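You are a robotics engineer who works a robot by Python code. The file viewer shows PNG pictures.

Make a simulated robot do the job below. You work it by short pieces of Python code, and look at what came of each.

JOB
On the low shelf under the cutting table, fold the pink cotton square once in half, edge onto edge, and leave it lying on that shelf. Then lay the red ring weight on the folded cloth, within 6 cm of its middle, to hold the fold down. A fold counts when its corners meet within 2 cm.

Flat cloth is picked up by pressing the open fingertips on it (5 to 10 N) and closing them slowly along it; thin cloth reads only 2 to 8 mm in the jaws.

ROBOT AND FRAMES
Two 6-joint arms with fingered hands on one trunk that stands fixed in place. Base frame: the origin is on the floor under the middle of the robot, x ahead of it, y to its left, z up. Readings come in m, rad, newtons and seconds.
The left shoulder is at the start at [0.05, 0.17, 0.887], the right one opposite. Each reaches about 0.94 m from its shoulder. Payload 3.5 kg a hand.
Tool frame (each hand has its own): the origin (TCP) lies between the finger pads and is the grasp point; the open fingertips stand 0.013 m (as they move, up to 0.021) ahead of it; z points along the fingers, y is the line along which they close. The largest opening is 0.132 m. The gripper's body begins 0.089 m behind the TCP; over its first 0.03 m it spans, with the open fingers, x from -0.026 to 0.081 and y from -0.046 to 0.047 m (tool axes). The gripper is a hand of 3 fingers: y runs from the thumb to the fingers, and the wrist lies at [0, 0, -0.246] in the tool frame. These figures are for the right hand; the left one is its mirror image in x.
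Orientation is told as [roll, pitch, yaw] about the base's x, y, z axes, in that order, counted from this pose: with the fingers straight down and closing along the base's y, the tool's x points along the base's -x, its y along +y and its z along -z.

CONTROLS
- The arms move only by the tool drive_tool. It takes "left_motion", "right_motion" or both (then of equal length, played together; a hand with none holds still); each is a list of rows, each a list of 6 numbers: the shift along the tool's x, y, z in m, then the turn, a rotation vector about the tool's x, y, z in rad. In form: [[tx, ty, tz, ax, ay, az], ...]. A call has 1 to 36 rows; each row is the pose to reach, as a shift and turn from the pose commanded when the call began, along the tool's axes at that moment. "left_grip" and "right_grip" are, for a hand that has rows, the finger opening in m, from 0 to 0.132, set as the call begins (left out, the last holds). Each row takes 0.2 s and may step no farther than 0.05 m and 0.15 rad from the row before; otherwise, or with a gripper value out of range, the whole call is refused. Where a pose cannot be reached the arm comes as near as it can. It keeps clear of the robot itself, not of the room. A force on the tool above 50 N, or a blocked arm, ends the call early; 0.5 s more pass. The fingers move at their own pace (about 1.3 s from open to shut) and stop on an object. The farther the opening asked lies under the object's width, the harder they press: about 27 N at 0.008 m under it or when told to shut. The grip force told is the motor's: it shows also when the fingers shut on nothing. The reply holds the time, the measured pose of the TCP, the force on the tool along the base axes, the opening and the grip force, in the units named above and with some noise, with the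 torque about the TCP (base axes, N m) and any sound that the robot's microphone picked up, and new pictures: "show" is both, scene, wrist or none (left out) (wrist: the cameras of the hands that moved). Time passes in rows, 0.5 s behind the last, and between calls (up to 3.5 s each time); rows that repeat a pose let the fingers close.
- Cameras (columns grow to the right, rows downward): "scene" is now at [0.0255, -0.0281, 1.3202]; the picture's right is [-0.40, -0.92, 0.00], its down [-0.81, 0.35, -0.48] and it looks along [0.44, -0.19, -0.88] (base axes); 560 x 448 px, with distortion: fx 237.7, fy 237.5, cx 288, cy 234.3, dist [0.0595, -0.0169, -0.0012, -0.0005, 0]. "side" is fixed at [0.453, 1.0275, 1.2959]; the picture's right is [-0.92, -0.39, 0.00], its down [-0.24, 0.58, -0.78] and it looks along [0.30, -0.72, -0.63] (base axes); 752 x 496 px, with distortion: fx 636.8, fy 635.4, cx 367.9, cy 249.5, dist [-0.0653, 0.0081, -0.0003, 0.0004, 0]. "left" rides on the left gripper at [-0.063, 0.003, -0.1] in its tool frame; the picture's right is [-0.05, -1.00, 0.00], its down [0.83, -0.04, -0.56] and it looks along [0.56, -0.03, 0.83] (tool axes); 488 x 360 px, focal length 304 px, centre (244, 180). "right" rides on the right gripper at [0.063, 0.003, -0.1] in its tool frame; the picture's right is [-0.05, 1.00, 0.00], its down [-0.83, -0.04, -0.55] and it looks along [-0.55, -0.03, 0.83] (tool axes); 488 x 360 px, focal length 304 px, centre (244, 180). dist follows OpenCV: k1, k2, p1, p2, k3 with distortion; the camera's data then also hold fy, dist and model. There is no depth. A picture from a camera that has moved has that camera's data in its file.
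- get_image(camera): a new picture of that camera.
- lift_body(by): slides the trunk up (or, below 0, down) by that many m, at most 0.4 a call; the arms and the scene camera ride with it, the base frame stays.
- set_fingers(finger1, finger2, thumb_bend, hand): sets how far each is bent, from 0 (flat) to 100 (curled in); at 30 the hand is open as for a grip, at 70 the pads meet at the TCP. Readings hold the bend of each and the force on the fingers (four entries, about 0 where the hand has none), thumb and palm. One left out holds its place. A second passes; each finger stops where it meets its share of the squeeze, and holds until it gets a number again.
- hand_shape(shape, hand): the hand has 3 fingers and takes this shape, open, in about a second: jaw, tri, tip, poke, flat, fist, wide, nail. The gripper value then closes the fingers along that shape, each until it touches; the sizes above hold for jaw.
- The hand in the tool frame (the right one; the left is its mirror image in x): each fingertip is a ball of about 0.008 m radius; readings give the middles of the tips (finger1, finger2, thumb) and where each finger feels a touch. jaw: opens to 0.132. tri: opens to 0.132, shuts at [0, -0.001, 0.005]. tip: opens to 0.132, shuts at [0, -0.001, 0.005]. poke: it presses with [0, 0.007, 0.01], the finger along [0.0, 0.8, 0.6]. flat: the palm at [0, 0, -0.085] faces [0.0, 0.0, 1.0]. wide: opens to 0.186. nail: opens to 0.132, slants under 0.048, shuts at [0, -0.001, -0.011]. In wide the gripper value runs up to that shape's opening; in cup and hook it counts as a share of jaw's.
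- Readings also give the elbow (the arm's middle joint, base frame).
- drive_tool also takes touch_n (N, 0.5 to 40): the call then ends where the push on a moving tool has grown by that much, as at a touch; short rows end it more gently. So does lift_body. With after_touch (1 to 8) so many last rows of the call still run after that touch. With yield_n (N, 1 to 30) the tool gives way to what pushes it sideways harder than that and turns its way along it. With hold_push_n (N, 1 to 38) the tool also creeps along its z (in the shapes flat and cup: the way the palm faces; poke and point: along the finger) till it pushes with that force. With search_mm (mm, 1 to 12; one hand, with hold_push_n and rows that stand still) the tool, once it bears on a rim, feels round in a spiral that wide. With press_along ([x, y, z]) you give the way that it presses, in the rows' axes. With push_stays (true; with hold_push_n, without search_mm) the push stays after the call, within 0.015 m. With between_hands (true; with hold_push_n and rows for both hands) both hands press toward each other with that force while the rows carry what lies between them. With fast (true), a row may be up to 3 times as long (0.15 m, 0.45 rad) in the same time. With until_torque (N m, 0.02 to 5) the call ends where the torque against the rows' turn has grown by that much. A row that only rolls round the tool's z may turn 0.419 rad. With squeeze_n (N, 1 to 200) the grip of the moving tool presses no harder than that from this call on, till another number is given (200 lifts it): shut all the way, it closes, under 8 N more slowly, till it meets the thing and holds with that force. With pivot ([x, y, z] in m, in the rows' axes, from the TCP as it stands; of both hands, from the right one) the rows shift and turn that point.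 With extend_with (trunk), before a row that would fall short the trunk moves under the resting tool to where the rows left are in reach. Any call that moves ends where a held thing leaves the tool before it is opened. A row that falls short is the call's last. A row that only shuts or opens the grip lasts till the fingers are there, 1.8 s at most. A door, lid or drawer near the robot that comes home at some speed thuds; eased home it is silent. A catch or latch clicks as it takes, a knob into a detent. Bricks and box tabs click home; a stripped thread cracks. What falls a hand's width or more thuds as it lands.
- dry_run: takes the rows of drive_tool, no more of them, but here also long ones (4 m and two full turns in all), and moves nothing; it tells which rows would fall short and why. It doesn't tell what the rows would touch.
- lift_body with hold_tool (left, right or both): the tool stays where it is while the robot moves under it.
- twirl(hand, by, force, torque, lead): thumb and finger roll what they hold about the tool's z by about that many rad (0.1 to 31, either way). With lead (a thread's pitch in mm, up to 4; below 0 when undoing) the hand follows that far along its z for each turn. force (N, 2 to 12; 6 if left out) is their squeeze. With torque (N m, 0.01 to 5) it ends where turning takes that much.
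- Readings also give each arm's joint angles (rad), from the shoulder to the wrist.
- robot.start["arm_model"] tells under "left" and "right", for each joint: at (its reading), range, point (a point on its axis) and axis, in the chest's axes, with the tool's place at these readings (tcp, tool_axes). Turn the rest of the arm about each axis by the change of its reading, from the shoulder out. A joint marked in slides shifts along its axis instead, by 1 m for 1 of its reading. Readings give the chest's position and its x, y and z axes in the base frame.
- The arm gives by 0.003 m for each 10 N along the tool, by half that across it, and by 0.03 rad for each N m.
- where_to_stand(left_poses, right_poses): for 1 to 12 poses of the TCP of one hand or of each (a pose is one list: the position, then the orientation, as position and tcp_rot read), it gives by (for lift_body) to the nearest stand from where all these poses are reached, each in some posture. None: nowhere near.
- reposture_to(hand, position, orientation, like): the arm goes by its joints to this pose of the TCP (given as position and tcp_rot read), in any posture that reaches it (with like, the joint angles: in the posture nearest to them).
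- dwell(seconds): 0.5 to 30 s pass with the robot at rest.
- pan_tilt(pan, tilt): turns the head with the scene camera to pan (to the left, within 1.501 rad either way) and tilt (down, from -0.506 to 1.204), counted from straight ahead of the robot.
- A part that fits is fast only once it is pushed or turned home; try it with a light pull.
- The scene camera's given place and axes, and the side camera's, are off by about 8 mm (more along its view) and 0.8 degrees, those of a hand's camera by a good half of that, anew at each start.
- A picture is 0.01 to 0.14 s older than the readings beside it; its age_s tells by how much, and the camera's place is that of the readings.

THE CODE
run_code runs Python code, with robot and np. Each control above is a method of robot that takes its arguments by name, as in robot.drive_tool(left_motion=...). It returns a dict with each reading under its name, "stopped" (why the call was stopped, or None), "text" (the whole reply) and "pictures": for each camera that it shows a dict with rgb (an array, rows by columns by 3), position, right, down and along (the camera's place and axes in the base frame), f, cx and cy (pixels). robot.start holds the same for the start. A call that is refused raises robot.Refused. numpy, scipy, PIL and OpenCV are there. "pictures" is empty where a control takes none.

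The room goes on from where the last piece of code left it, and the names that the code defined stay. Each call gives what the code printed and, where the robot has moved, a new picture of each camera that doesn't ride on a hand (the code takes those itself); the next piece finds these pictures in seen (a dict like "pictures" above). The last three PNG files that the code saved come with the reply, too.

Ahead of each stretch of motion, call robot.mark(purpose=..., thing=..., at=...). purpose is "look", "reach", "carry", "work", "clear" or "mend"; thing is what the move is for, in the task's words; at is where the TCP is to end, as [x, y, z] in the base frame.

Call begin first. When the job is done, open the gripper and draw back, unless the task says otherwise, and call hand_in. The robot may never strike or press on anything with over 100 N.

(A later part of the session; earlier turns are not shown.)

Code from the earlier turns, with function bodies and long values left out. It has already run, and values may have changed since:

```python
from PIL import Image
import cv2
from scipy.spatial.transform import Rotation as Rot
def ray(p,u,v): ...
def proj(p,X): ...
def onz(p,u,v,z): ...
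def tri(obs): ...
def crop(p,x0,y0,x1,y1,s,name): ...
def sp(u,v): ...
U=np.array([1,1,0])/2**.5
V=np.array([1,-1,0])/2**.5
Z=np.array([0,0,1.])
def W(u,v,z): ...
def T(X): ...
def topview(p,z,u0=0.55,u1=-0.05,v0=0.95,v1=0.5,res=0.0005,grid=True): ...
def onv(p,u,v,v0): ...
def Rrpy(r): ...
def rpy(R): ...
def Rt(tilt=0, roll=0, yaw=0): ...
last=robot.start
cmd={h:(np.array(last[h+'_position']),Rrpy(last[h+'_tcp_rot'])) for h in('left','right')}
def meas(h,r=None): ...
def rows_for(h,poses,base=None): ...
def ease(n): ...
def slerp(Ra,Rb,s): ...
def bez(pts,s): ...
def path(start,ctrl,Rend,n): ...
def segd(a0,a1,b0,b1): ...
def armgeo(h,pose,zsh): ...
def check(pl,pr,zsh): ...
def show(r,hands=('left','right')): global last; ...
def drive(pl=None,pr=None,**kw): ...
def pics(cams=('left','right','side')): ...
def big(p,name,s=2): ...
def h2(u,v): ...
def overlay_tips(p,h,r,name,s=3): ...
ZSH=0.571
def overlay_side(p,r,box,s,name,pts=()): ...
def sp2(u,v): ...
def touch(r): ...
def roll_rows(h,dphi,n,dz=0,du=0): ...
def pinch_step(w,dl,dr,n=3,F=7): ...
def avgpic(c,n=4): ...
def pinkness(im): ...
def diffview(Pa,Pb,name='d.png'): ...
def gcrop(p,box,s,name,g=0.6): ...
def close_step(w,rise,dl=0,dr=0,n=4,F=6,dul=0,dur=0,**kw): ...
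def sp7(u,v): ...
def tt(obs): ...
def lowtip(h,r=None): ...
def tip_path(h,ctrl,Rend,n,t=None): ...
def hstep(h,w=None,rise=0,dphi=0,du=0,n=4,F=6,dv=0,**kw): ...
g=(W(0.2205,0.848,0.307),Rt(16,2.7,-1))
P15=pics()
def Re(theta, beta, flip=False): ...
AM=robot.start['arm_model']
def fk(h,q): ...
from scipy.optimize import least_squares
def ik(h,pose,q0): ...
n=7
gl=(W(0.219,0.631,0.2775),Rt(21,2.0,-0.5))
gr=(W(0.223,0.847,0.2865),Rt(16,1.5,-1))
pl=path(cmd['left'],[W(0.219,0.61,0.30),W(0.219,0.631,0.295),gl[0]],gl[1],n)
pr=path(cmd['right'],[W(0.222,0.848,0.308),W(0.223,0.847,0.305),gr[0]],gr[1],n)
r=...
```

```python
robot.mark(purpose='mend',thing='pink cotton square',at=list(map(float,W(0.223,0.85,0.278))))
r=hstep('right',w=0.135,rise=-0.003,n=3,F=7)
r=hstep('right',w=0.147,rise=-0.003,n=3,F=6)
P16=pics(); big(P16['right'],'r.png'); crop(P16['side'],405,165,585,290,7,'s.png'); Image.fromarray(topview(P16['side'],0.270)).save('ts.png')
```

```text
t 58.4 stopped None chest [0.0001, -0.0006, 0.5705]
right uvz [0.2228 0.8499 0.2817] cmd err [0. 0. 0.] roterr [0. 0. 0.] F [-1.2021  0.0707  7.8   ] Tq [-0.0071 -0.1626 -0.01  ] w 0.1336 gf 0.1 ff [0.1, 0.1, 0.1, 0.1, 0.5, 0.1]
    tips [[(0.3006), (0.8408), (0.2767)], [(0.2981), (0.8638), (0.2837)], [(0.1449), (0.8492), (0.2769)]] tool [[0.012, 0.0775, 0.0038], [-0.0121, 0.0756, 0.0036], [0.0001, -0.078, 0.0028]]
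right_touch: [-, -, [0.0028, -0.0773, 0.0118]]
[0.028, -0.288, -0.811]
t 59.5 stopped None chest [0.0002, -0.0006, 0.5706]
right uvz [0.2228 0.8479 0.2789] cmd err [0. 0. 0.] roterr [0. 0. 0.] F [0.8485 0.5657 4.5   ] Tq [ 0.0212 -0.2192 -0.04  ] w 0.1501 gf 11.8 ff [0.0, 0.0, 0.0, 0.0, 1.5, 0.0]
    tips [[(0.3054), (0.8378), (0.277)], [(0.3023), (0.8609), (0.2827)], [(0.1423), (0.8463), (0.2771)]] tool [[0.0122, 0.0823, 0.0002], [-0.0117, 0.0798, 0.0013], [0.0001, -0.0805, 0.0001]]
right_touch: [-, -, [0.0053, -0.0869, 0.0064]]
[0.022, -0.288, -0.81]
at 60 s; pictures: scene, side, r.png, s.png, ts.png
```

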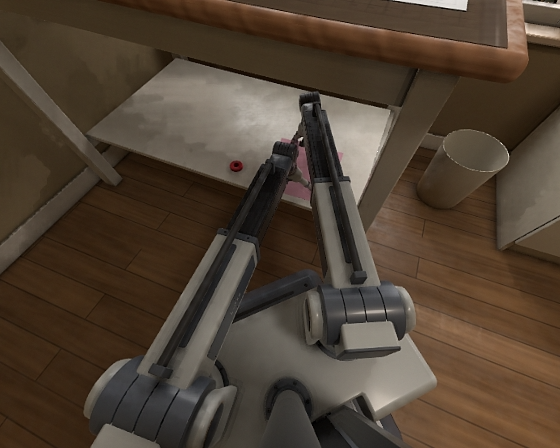

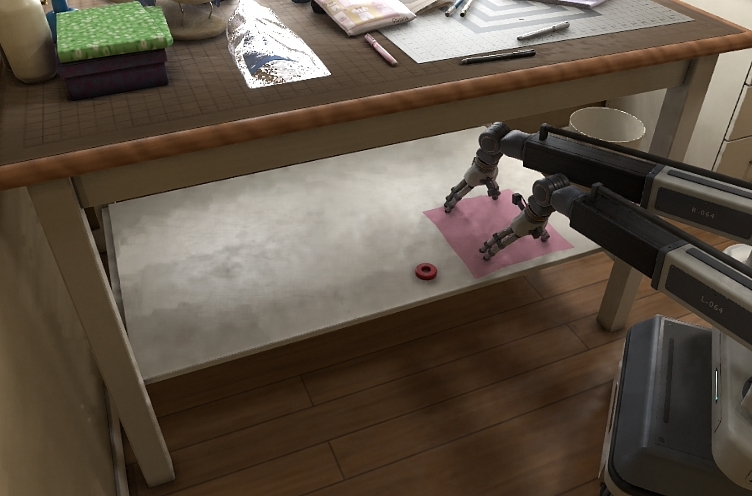

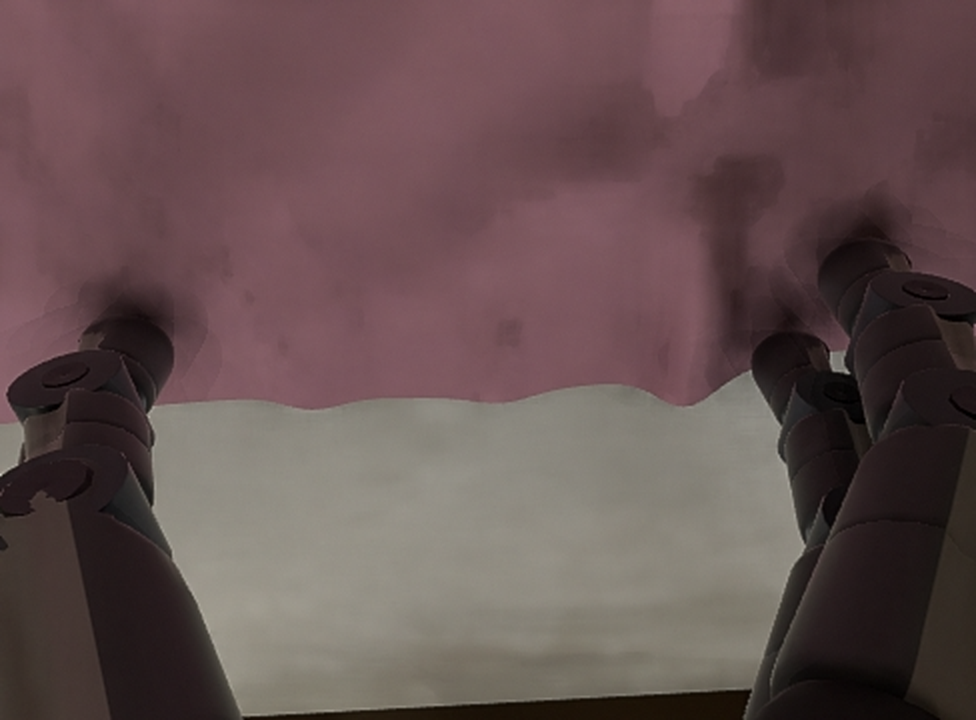

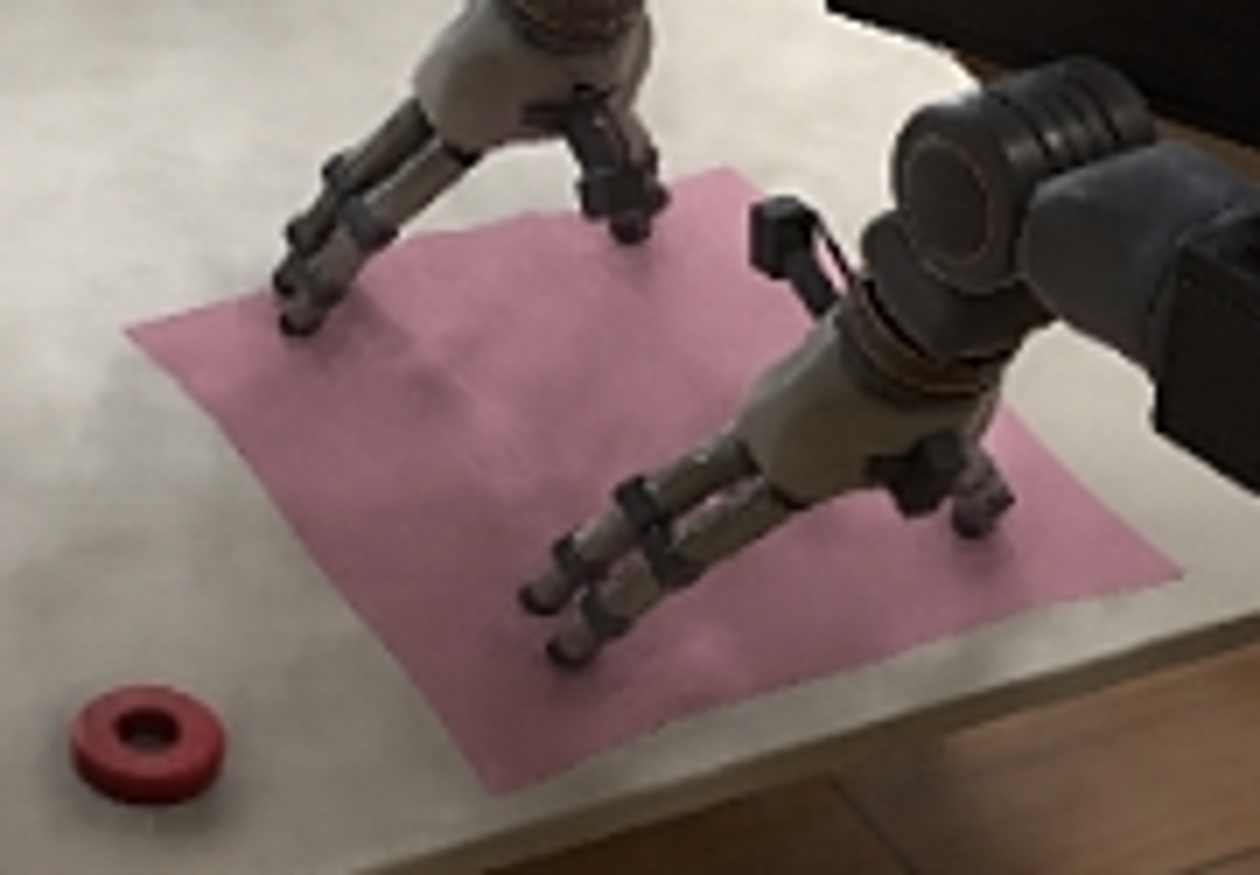

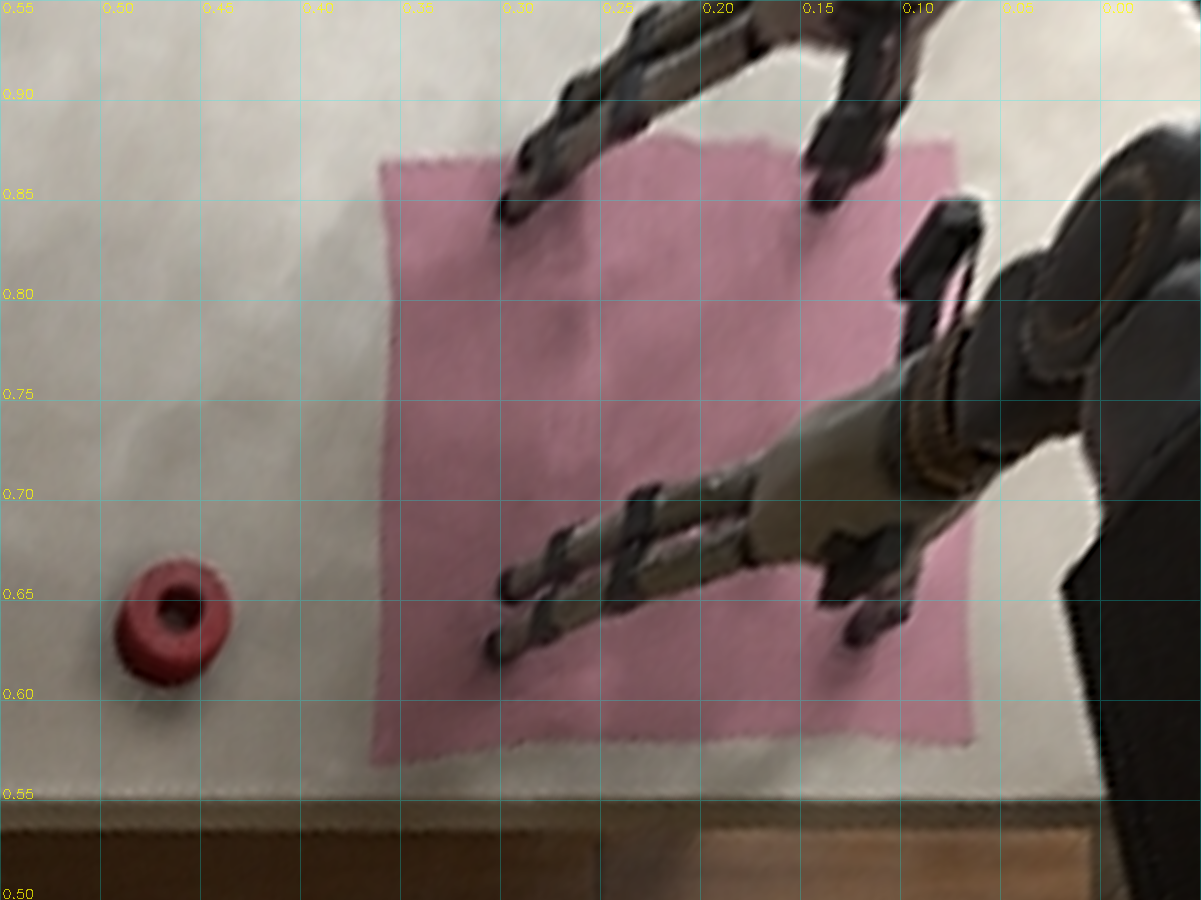

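```python
for h in('left','right'): cmd[h]=meas(h,r)
n=11; D=W(0.02,-0.058,0)
S_=np.r_[0,ease(n-1)]
pl=[(cmd['left'][0]+D*s,cmd['left'][1]) for s in S_]
Q=Rot.from_rotvec(V*-0.006).as_matrix()
pr=[(cmd['right'][0]+D*s+cmd['right'][1][:,2]*0.004-V*0.001,Q@cmd['right'][1]) for s in S_]
print(check(pl[-1],pr[-1],ZSH))
robot.mark(purpose='work',thing='pink cotton square',at=list(map(float,pl[-1][0])))
r=drive(pl,pr,right_grip=0.162,hold_push_n=5)
for h in('left','right'): cmd[h]=meas(h,r)
show(r); touch(r)
P17=pics(); big(P17['left'],'l.png'); crop(P17['side'],405,175,585,300,7,'s.png'); Image.fromarray(topview(P17['side'],0.270,v0=0.9,v1=0.45)).save('ts.png')
```

```text
left L=0.580 apron=0.147 leg=0.272 | right L=0.654 apron=0.098 leg=0.125 | arms 0.113
t 62.7 stopped None chest [-0.0002, -0.0004, 0.5706]
left uvz [0.2383 0.5762 0.2743] cmd err [0. 0. 0.] roterr [0. 0. 0.] F [ 0.2828  4.2426 12.6   ] Tq [ 0.0283 -0.5798  0.08  ] w 0.1566 gf 0.1 ff [0.0, 0.2, 0.1, 0.0, 0.2, 0.0]
    tips [[(0.3265), (0.5861), (0.2834)], [(0.3263), (0.5637), (0.2759)], [(0.1478), (0.5745), (0.2756)]] tool [[-0.0117, 0.0884, -0.003], [0.0119, 0.088, -0.0042], [0.0002, -0.0904, -0.0037]]
right uvz [0.2432 0.7934 0.273 ] cmd err [0. 0. 0.] roterr [0. 0. 0.] F [-1.2021  1.7678 10.8   ] Tq [ 0.0354 -0.2475  0.09  ] w 0.1627 gf 0.0 ff [0.4, 0.0, 0.0, 0.1, 0.5, 0.0]
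    tips [[(0.3323), (0.7811), (0.2758)], [(0.3309), (0.8058), (0.2824)], [(0.1523), (0.7904), (0.2769)]] tool [[0.0128, 0.089, -0.0051], [-0.0128, 0.0881, -0.0043], [0.0, -0.0908, -0.0058]]
right_touch: [[0.0142, 0.089, 0.0018], -, [0.0011, -0.0911, 0.0017]]
at 63 s; pictures: scene, side, l.png, s.png, ts.png
```

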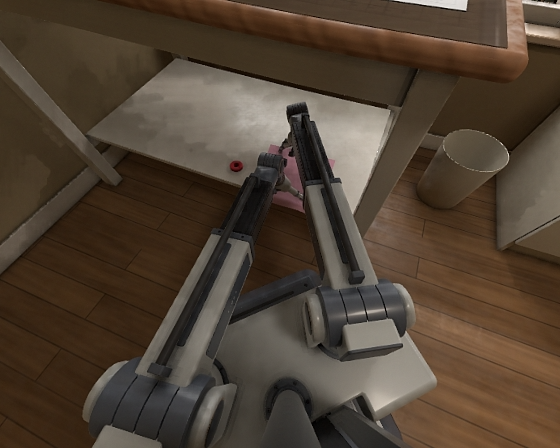

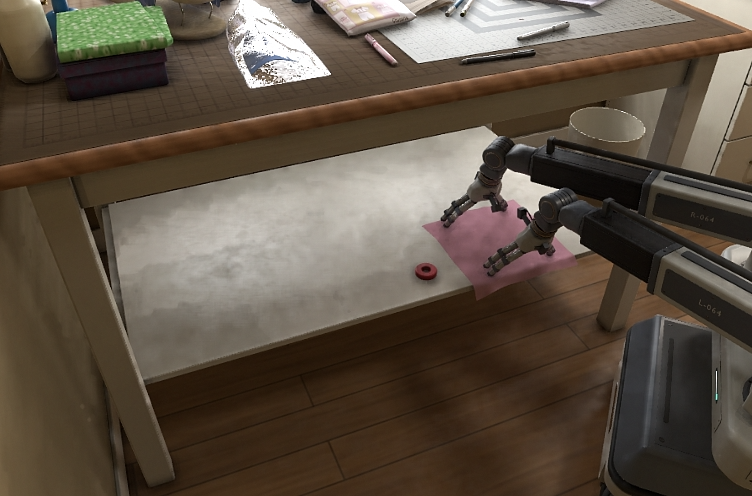

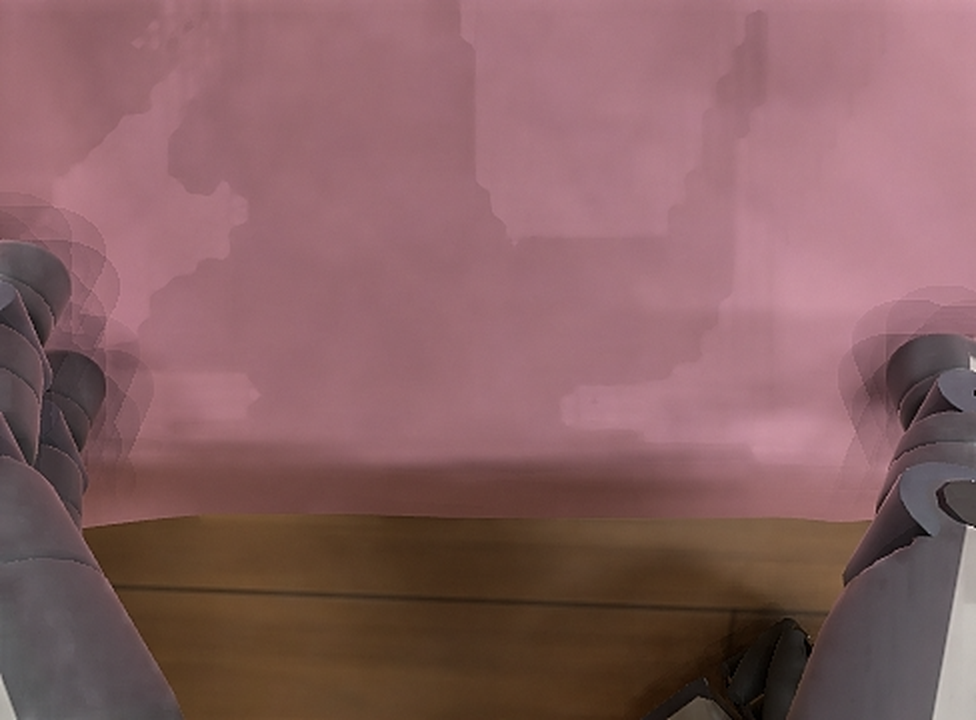

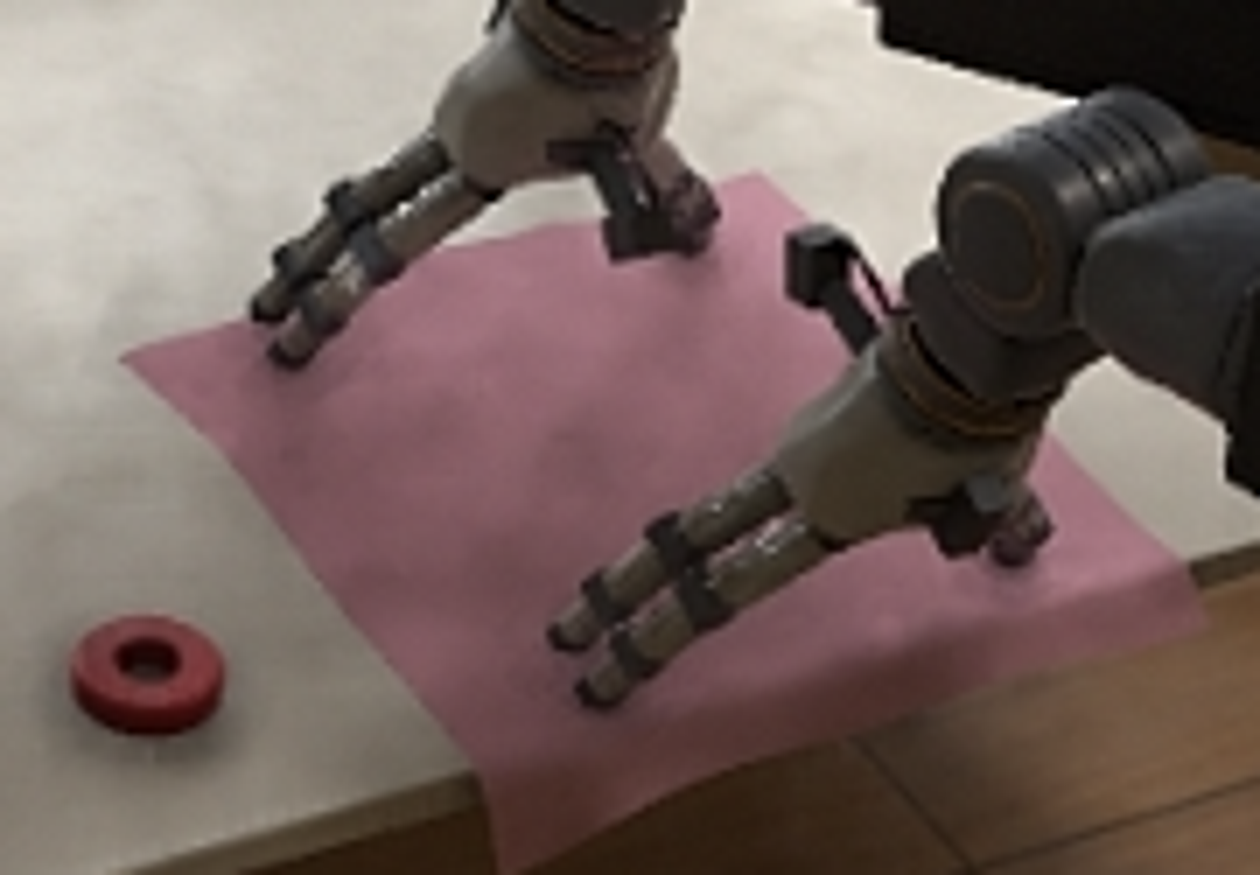

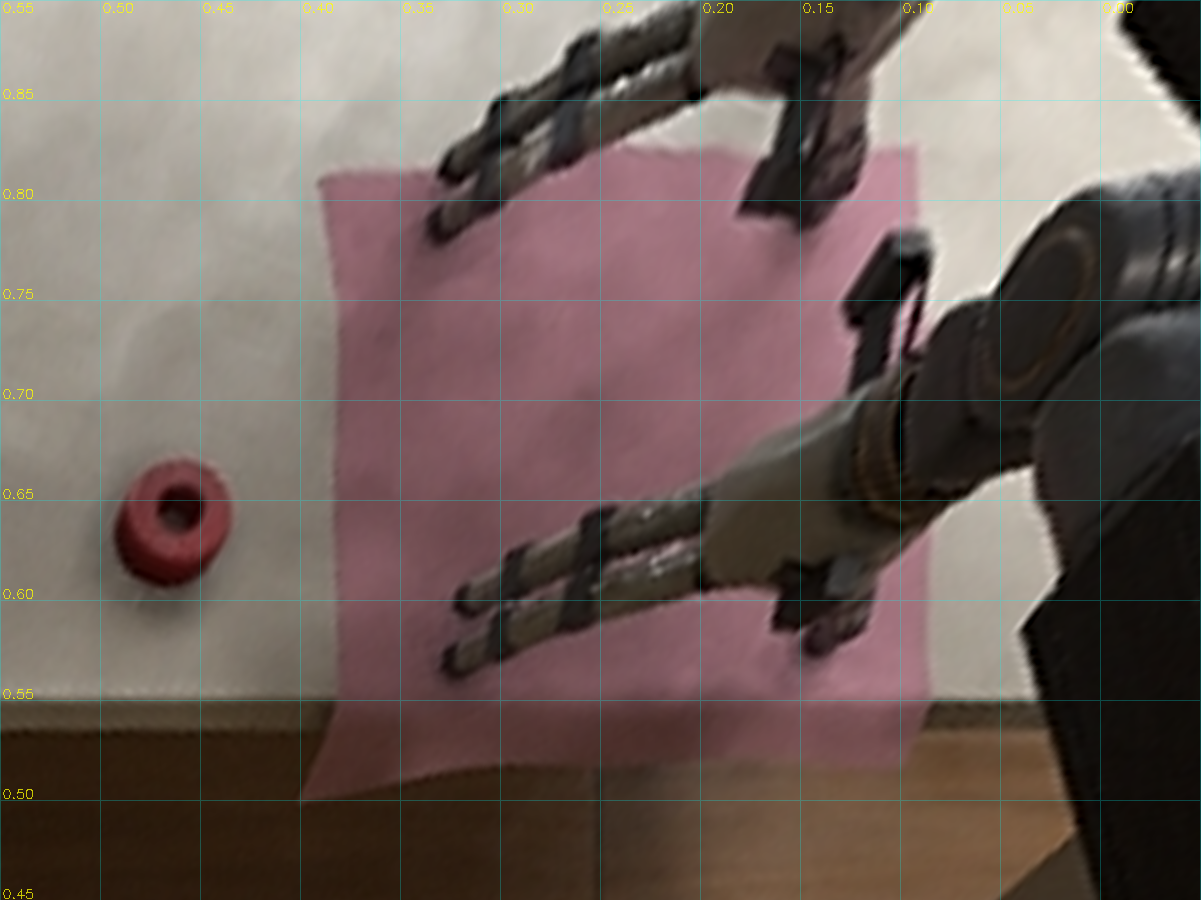

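```python
S17=P17['side']; L17=P17['left']
def edge_pts(p,x0,x1,y0,y1,thr=None):
    a=cv2.GaussianBlur(p['rgb'].astype(np.float32),(0,0),0.6); k=(a[...,2]-0.8*a[...,1])/(a.sum(-1)/3+5)
    out=[]
    for x in range(x0,x1):
        c=k[y0:y1,x]; hi=np.percentile(c,90); lo=np.percentile(c,8); t=(hi+lo)/2
        idx=np.where(c>t)[0]; j=idx[-1]
        if j+1<len(c): out.append((x,y0+j+(c[j]-t)/(c[j]-c[j+1])))
    return out
gcrop(S17,(450,230,600,320),8,'s.png',0.6)
es=[]
def sp17(u,v): return (405+(u+0.5)/7-0.5,175+(v+0.5)/7-0.5)
# free edge in the side picture, as rays; in the left picture, as rays; intersect
side_e=[sp17(*q) for q in [(600,828),(700,780),(800,747),(900,715),(1000,680),(1100,654),(1208,628)]]
left_e=[h2(*q) for q in [(90,527),(200,516),(400,516),(600,517),(760,518),(860,522)]]
for q in left_e:
    best=None
    for s in np.linspace(0,len(side_e)-1.001,400):
        i=int(s); uv=np.array(side_e[i])*(1-(s-i))+np.array(side_e[i+1])*(s-i)
        X,e=tri([(L17,*q),(S17,*uv)])
        if best is None or e[0]<best[1]: best=(T(X),e[0])
    print(best)
def onu(p,u,v,u0):
    o,r=ray(p,u,v); return T(o+r*(u0-o@U)/(r@U))
print('NR',onu(S17,*sp17(1208,628),0.084),'hinge R',T(onz(S17,*sp17(1188,565),0.27)),'hinge L',T(onz(S17,*sp17(474,770),0.27)))
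print('FL',T(onz(S17,*sp17(119,358),0.27)),'FR',T(onz(S17,*sp17(757,169),0.27)))
big(P17['right'],'r.png'); big(seen['scene'],'sc.png',3)
```

```text
(array([0.3307, 0.5234, 0.2567]), 1.98506555424069e-06)
(array([0.304 , 0.5278, 0.2573]), 6.346506147607139e-05)
(array([0.2569, 0.5297, 0.2568]), 4.884092701697787e-05)
(array([0.2093, 0.5314, 0.2564]), 8.391418550892212e-05)
(array([0.1715, 0.533 , 0.2565]), 6.413437095461766e-05)
(array([0.147 , 0.5326, 0.2557]), 2.905583875253221e-05)
NR [0.084  0.5314 0.253 ] hinge R [0.0845 0.5485 0.27  ] hinge L [0.382  0.5506 0.27  ]
FL [0.3906 0.8104 0.27  ] FR [0.0919 0.8278 0.27  ]
at 63 s; pictures: s.png, r.png, sc.png
```

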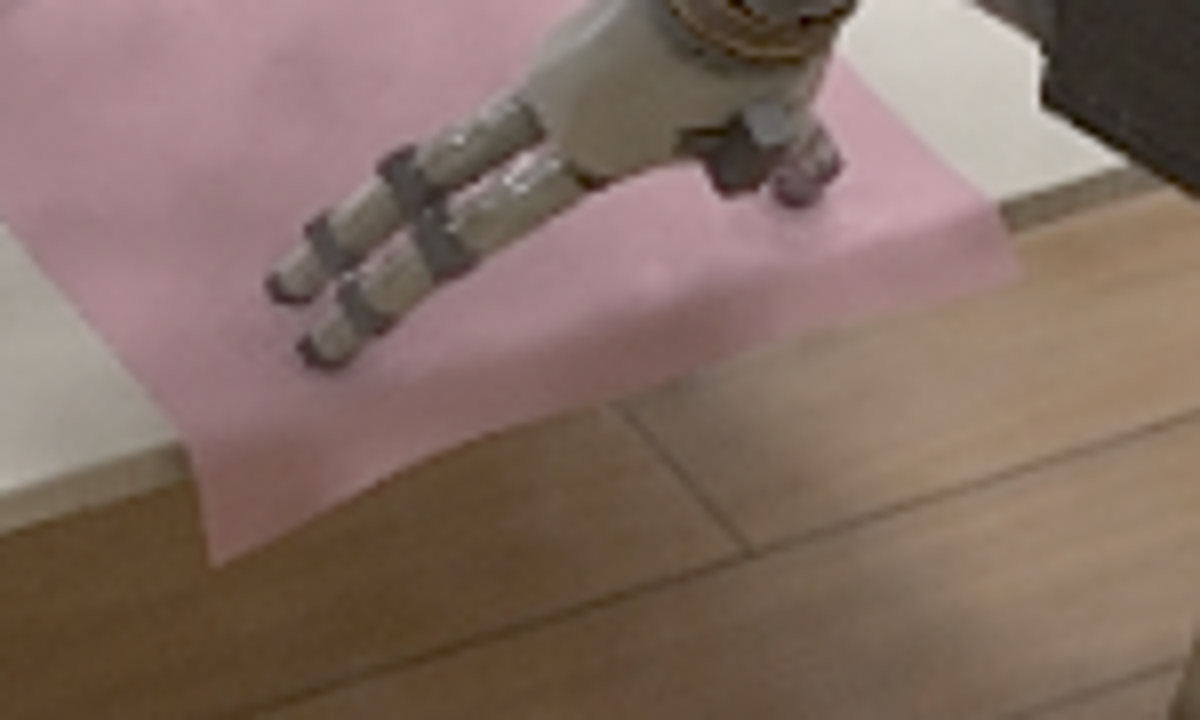

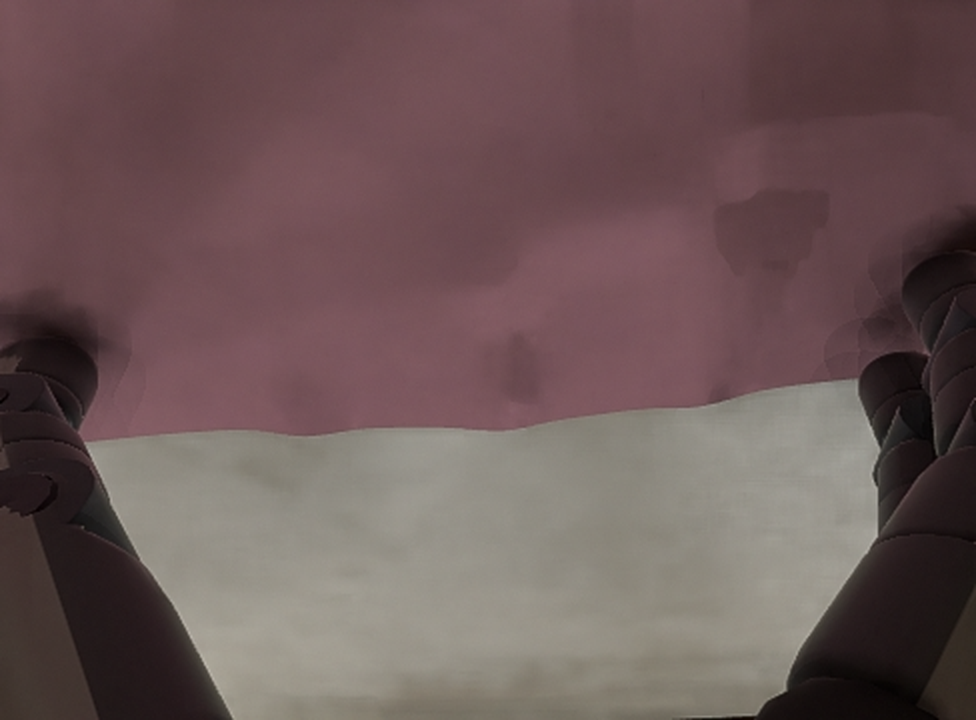

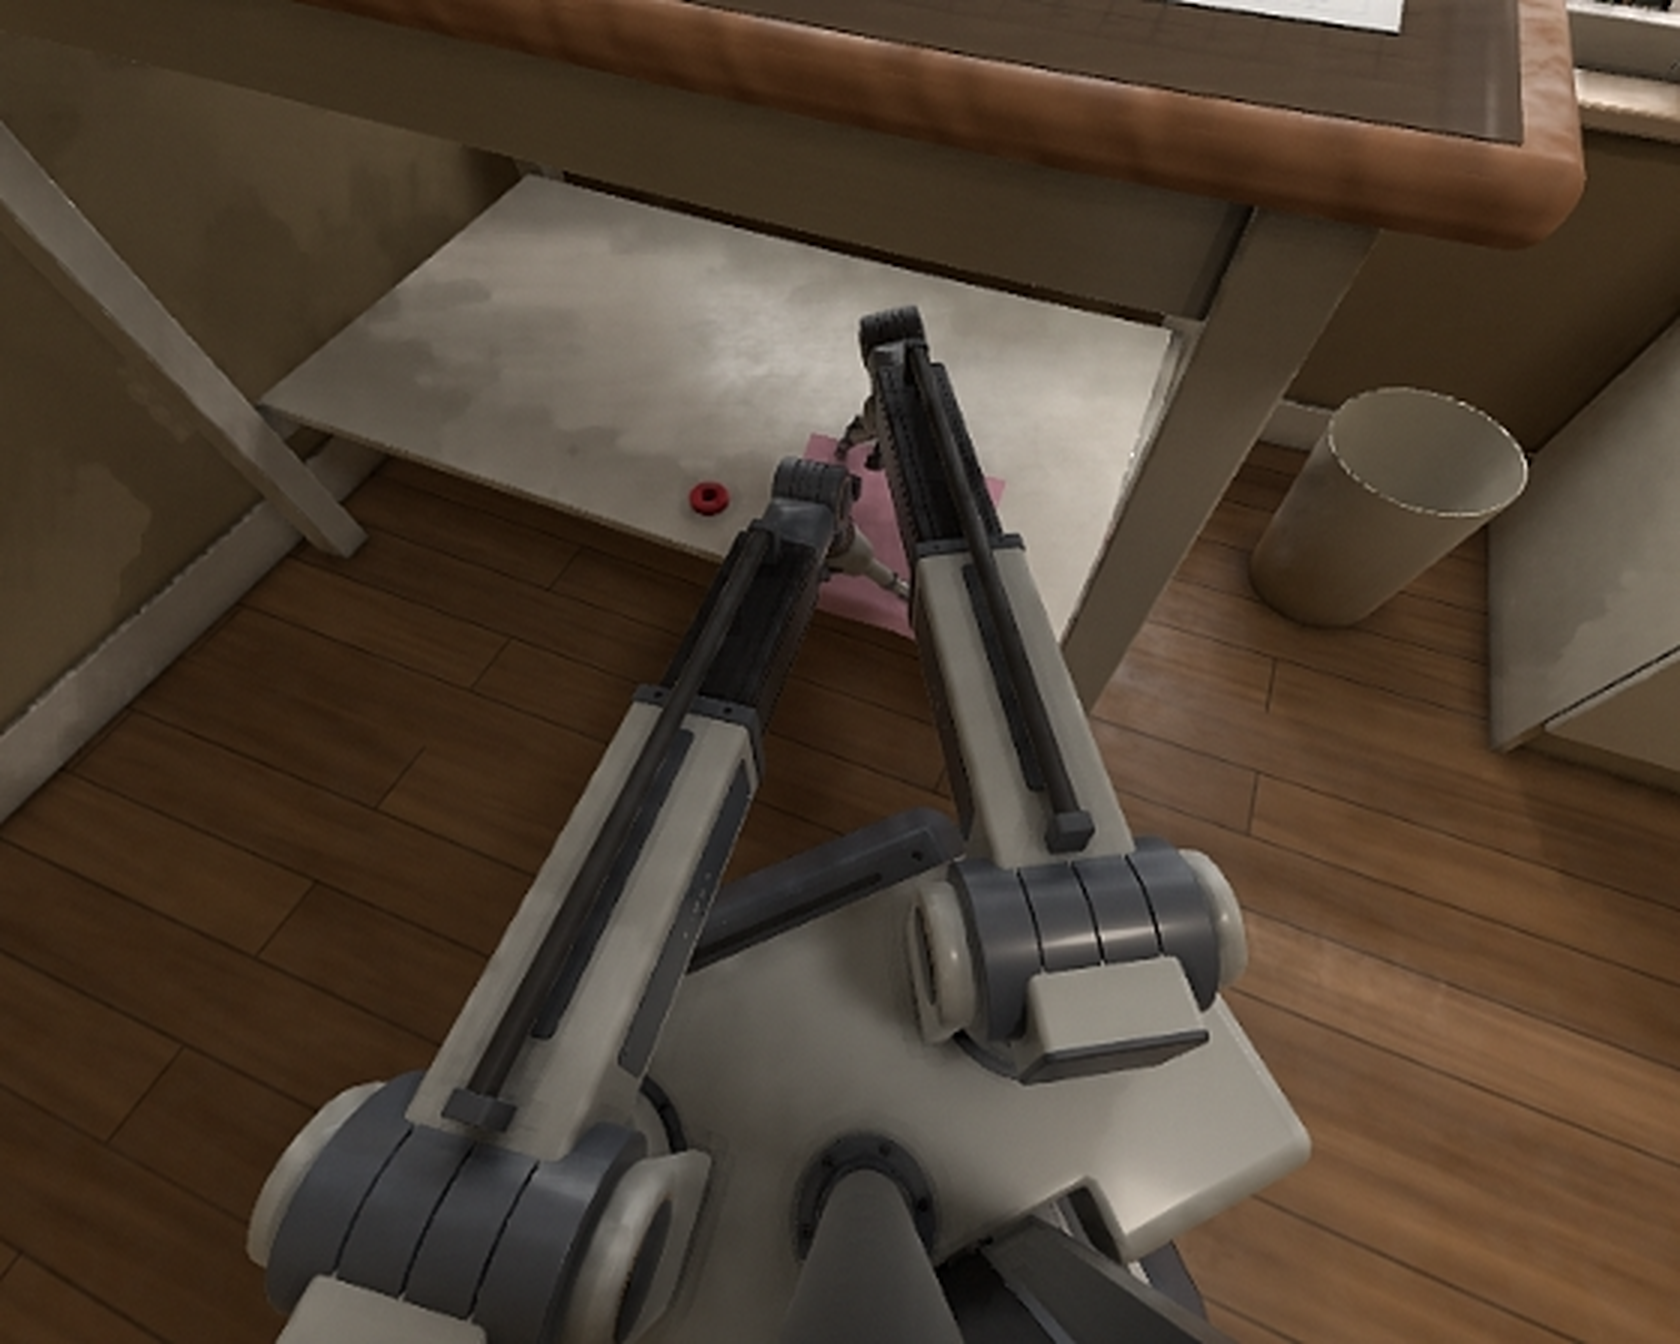

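```python
for h in('left','right'): cmd[h]=meas(h,last)
def handpts(h,pose,w):
    sx=1 if h=='right' else -1; g=w/2+0.009; zt=0.005 if w<0.13 else -0.005
    loc=[(0.012,g,zt),(-0.012,g,zt),(0,-g,zt),(0.012,0.028+g*0.62,-0.035),(-0.012,0.028+g*0.62,-0.035),(0,-0.028-g*0.62,-0.035),
         (sx*0.072,0,-0.1),(0.02,0.04,-0.09),(-0.02,0.04,-0.09),(0,-0.04,-0.09),(0,0,-0.15),(0,0,-0.2)]
    return np.array([T(pose[0]+pose[1]@np.array(q)) for q in loc])
def shelfd(Q):   # distance of points from shelf + hanging strip
    d1=np.hypot(np.maximum(0.55-Q[:,1],0),np.maximum(np.maximum(Q[:,2]-0.27,0),0.25-Q[:,2]))
    s=np.linspace(0,1,6); F=np.c_[0.55-0.03*s,0.27-0.024*s]
    d2=np.min(np.linalg.norm(Q[:,None,1:]-F[None],axis=2),axis=1)
    return float(np.min(np.minimum(d1,d2)))
# small turn of the cloth so the right corner overhangs as far as the left
def turned(h,s):
    Q=Rot.from_rotvec(Z*-0.03*s).as_matrix(); c=W(0.385,0.55,0)
    return (c+Q@(cmd[h][0]-c)-V*0.002*s,Q@cmd[h][1])
tl=[turned('left',s) for s in (0.3,0.7,1)]; tr=[turned('right',s) for s in (0.3,0.7,1)]
n=22
gl=(W(0.356,0.503,0.262),Re(68,10)); gr=(W(0.113,0.506,0.262),Re(68,31))
def path2(start,ctrl,Rend,n,r0=0.06,r1=0.92):
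    out=[]
    for s in ease(n):
        a=np.clip((s-r0)/(r1-r0),0,1)
        out.append((bez([start[0]]+list(ctrl),s),slerp(start[1],Rend,a)))
    return out
pl=path2(tl[-1],[W(0.24,0.575,0.40),W(0.36,0.53,0.34),W(0.37,0.49,0.33),gl[0]],gl[1],n,0.1,0.9)
pr=path2(tr[-1],[W(0.235,0.785,0.39),W(0.17,0.70,0.35),W(0.12,0.56,0.37),W(0.113,0.50,0.34),gr[0]],gr[1],n,0.1,0.95)
for i,(a,b) in enumerate(zip(pl,pr)):
    w=max(0.052,0.16-0.045*max(0,(i-1)*0.2))
    A_,B_=handpts('left',a,w),handpts('right',b,w)
    print(i,check(a,b,ZSH),'shelf %.3f %.3f'%(shelfd(A_),shelfd(B_)),'hands %.3f'%np.min(np.linalg.norm(A_[:,None]-B_[None],axis=2)))
print(robot.dry_run(left_motion=rows_for('left',tl+pl),right_motion=rows_for('right',tr+pr))['text'])
```

```text
0 left L=0.573 apron=0.145 leg=0.276 | right L=0.646 apron=0.092 leg=0.123 | arms 0.120 shelf 0.019 0.020 hands 0.099
1 left L=0.572 apron=0.139 leg=0.278 | right L=0.642 apron=0.084 leg=0.123 | arms 0.121 shelf 0.032 0.035 hands 0.096
2 left L=0.571 apron=0.133 leg=0.281 | right L=0.636 apron=0.076 leg=0.123 | arms 0.125 shelf 0.045 0.049 hands 0.092
3 left L=0.562 apron=0.137 leg=0.283 | right L=0.616 apron=0.071 leg=0.124 | arms 0.127 shelf 0.053 0.059 hands 0.090
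4 left L=0.549 apron=0.143 leg=0.287 | right L=0.591 apron=0.068 leg=0.127 | arms 0.132 shelf 0.058 0.066 hands 0.088
5 left L=0.535 apron=0.146 leg=0.294 | right L=0.561 apron=0.067 leg=0.130 | arms 0.138 shelf 0.053 0.061 hands 0.087
6 left L=0.521 apron=0.153 leg=0.304 | right L=0.529 apron=0.069 leg=0.136 | arms 0.144 shelf 0.055 0.064 hands 0.085
7 left L=0.505 apron=0.166 leg=0.316 | right L=0.495 apron=0.074 leg=0.143 | arms 0.151 shelf 0.056 0.064 hands 0.084
8 left L=0.491 apron=0.183 leg=0.332 | right L=0.461 apron=0.087 leg=0.152 | arms 0.155 shelf 0.056 0.063 hands 0.084
9 left L=0.478 apron=0.202 leg=0.350 | right L=0.429 apron=0.110 leg=0.164 | arms 0.155 shelf 0.056 0.061 hands 0.083
10 left L=0.466 apron=0.224 leg=0.369 | right L=0.400 apron=0.137 leg=0.178 | arms 0.158 shelf 0.056 0.059 hands 0.084
11 left L=0.458 apron=0.246 leg=0.389 | right L=0.377 apron=0.164 leg=0.195 | arms 0.162 shelf 0.055 0.055 hands 0.085
12 left L=0.453 apron=0.269 leg=0.408 | right L=0.361 apron=0.190 leg=0.212 | arms 0.167 shelf 0.053 0.051 hands 0.086
13 left L=0.451 apron=0.287 leg=0.426 | right L=0.353 apron=0.212 leg=0.228 | arms 0.172 shelf 0.051 0.046 hands 0.087
14 left L=0.452 apron=0.300 leg=0.442 | right L=0.352 apron=0.232 leg=0.242 | arms 0.174 shelf 0.047 0.041 hands 0.089
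15 left L=0.456 apron=0.312 leg=0.456 | right L=0.358 apron=0.250 leg=0.254 | arms 0.172 shelf 0.041 0.040 hands 0.091
16 left L=0.463 apron=0.322 leg=0.467 | right L=0.368 apron=0.266 leg=0.262 | arms 0.169 shelf 0.036 0.038 hands 0.094
17 left L=0.471 apron=0.331 leg=0.476 | right L=0.382 apron=0.279 leg=0.268 | arms 0.167 shelf 0.031 0.033 hands 0.098
18 left L=0.479 apron=0.338 leg=0.482 | right L=0.398 apron=0.288 leg=0.271 | arms 0.164 shelf 0.028 0.026 hands 0.102
19 left L=0.482 apron=0.342 leg=0.481 | right L=0.414 apron=0.293 leg=0.273 | arms 0.155 shelf 0.028 0.023 hands 0.102
20 left L=0.485 apron=0.345 leg=0.480 | right L=0.422 apron=0.294 leg=0.273 | arms 0.152 shelf 0.029 0.025 hands 0.101
21 left L=0.489 apron=0.348 leg=0.478 | right L=0.427 apron=0.295 leg=0.273 | arms 0.151 shelf 0.031 0.029 hands 0.100
right hand would fall short: row 14, 15, 16, 17, 18, 19, 20, 21, 22, 23, 24, 25 (row 14: joint 3 at its end (1 is at the shoulder); short by 0.023 m and 0.105 rad; another posture of the arm reaches the last pose; with extend_with the robot looks for a place from which the rows are in reach)
left fingertips at the last pose, as now bent (base frame): [[0.619, -0.132, 0.341], [0.638, -0.118, 0.34], [0.582, -0.074, 0.177]]
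right fingertips at the last pose, as now bent (base frame): [[0.473, -0.293, 0.34], [0.45, -0.3, 0.342], [0.413, -0.246, 0.175]]
at 63 s; pictures: scene, side
```

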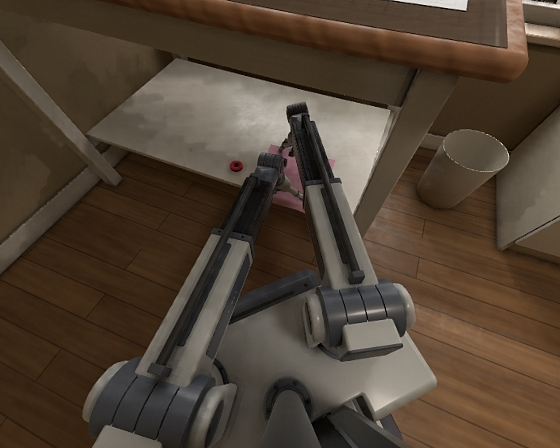

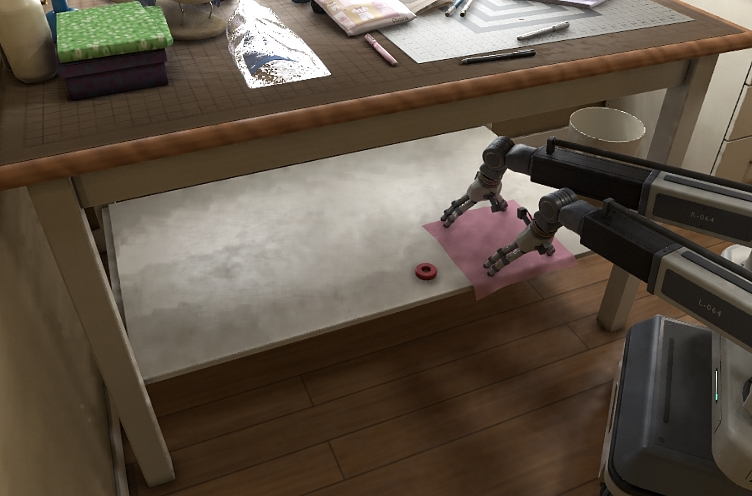

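```python
BR=36; BL=10
gl=(W(0.356,0.503,0.262),Re(68,BL)); gr=(W(0.113,0.506,0.262),Re(68,BR))
pl=path2(tl[-1],[W(0.25,0.575,0.40),W(0.40,0.53,0.33),W(0.39,0.49,0.32),gl[0]],gl[1],n,0.1,0.9)
pr=path2(tr[-1],[W(0.235,0.785,0.385),W(0.23,0.72,0.33),W(0.22,0.60,0.35),W(0.15,0.50,0.335),gr[0]],gr[1],n,0.1,0.92)
for i,(a,b) in enumerate(zip(pl,pr)):
    w=max(0.052,0.16-0.045*max(0,(i-1)*0.2))
    A_,B_=handpts('left',a,w),handpts('right',b,w)
    print(i,check(a,b,ZSH),'shelf %.3f %.3f'%(shelfd(A_),shelfd(B_)),'hands %.3f'%np.min(np.linalg.norm(A_[:,None]-B_[None],axis=2)))
xl=[(W(0.356,0.545,0.262),Re(68,BL)),(W(0.356,0.536,0.278),Re(68,BL)),(W(0.356,0.525,0.31),Re(45,BL)),(W(0.356,0.51,0.35),Re(22,BL)),(W(0.356,0.62,0.36),Re(18,7)),(W(0.356,0.72,0.305),Re(38,4))]
xr=[(W(0.113,0.545,0.262),Re(68,BR)),(W(0.113,0.536,0.278),Re(68,BR)),(W(0.113,0.525,0.31),Re(45,BR)),(W(0.113,0.51,0.35),Re(18,BR)),(W(0.113,0.62,0.36),Re(5,BR)),(W(0.113,0.72,0.305),Re(5,BR))]
for a,b in zip(xl,xr): print(check(a,b,ZSH))
print(robot.dry_run(left_motion=rows_for('left',tl+pl+xl),right_motion=rows_for('right',tr+pr+xr))['text'])
```

```text
0 left L=0.573 apron=0.145 leg=0.277 | right L=0.647 apron=0.092 leg=0.124 | arms 0.121 shelf 0.019 0.019 hands 0.099
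1 left L=0.573 apron=0.139 leg=0.280 | right L=0.644 apron=0.085 leg=0.124 | arms 0.123 shelf 0.032 0.033 hands 0.097
2 left L=0.572 apron=0.133 leg=0.285 | right L=0.640 apron=0.077 leg=0.125 | arms 0.126 shelf 0.044 0.045 hands 0.094
3 left L=0.563 apron=0.137 leg=0.289 | right L=0.623 apron=0.074 leg=0.128 | arms 0.128 shelf 0.052 0.054 hands 0.094
4 left L=0.551 apron=0.145 leg=0.296 | right L=0.602 apron=0.073 leg=0.133 | arms 0.130 shelf 0.057 0.059 hands 0.095
5 left L=0.538 apron=0.148 leg=0.305 | right L=0.578 apron=0.074 leg=0.140 | arms 0.133 shelf 0.051 0.053 hands 0.096
6 left L=0.524 apron=0.156 leg=0.318 | right L=0.553 apron=0.078 leg=0.149 | arms 0.135 shelf 0.052 0.054 hands 0.093
7 left L=0.510 apron=0.169 leg=0.333 | right L=0.528 apron=0.085 leg=0.160 | arms 0.137 shelf 0.052 0.053 hands 0.080
8 left L=0.497 apron=0.187 leg=0.351 | right L=0.503 apron=0.096 leg=0.173 | arms 0.134 shelf 0.052 0.050 hands 0.070
9 left L=0.485 apron=0.207 leg=0.370 | right L=0.480 apron=0.114 leg=0.188 | arms 0.127 shelf 0.051 0.048 hands 0.063
10 left L=0.475 apron=0.229 leg=0.390 | right L=0.460 apron=0.138 leg=0.203 | arms 0.121 shelf 0.051 0.044 hands 0.061
11 left L=0.468 apron=0.252 leg=0.409 | right L=0.445 apron=0.163 leg=0.219 | arms 0.118 shelf 0.050 0.041 hands 0.064
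12 left L=0.463 apron=0.274 leg=0.427 | right L=0.433 apron=0.188 leg=0.233 | arms 0.118 shelf 0.048 0.038 hands 0.069
13 left L=0.462 apron=0.289 leg=0.443 | right L=0.427 apron=0.211 leg=0.246 | arms 0.119 shelf 0.046 0.034 hands 0.074
14 left L=0.463 apron=0.302 leg=0.457 | right L=0.424 apron=0.232 leg=0.256 | arms 0.122 shelf 0.042 0.027 hands 0.079
15 left L=0.466 apron=0.314 leg=0.468 | right L=0.425 apron=0.251 leg=0.264 | arms 0.125 shelf 0.037 0.027 hands 0.082
16 left L=0.471 apron=0.324 leg=0.476 | right L=0.430 apron=0.267 leg=0.269 | arms 0.127 shelf 0.033 0.028 hands 0.084
17 left L=0.478 apron=0.333 leg=0.483 | right L=0.437 apron=0.279 leg=0.272 | arms 0.128 shelf 0.030 0.025 hands 0.084
18 left L=0.484 apron=0.340 leg=0.486 | right L=0.445 apron=0.286 leg=0.274 | arms 0.127 shelf 0.028 0.022 hands 0.082
19 left L=0.485 apron=0.343 leg=0.484 | right L=0.447 apron=0.291 leg=0.274 | arms 0.127 shelf 0.028 0.022 hands 0.083
20 left L=0.487 apron=0.346 leg=0.481 | right L=0.446 apron=0.293 leg=0.273 | arms 0.130 shelf 0.029 0.025 hands 0.085
21 left L=0.489 apron=0.348 leg=0.478 | right L=0.447 apron=0.294 leg=0.272 | arms 0.131 shelf 0.031 0.029 hands 0.086
left L=0.521 apron=0.324 leg=0.460 | right L=0.463 apron=0.280 leg=0.255 | arms 0.131
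left L=0.507 apron=0.320 leg=0.464 | right L=0.451 apron=0.278 leg=0.259 | arms 0.131
left L=0.509 apron=0.244 leg=0.447 | right L=0.429 apron=0.212 leg=0.245 | arms 0.131
left L=0.560 apron=0.137 leg=0.423 | right L=0.452 apron=0.131 leg=0.218 | arms 0.132
left L=0.671 apron=0.059 leg=0.380 | right L=0.563 apron=0.073 leg=0.163 | arms 0.129
left L=0.693 apron=0.126 leg=0.366 | right L=0.649 apron=0.104 leg=0.136 | arms 0.154
every row is in reach
left fingertips at the last pose, as now bent (base frame): [[0.799, -0.315, 0.356], [0.816, -0.298, 0.356], [0.709, -0.204, 0.249]]
right fingertips at the last pose, as now bent (base frame): [[0.661, -0.484, 0.303], [0.645, -0.496, 0.316], [0.527, -0.361, 0.296]]
at 63 s; pictures: scene, side
```

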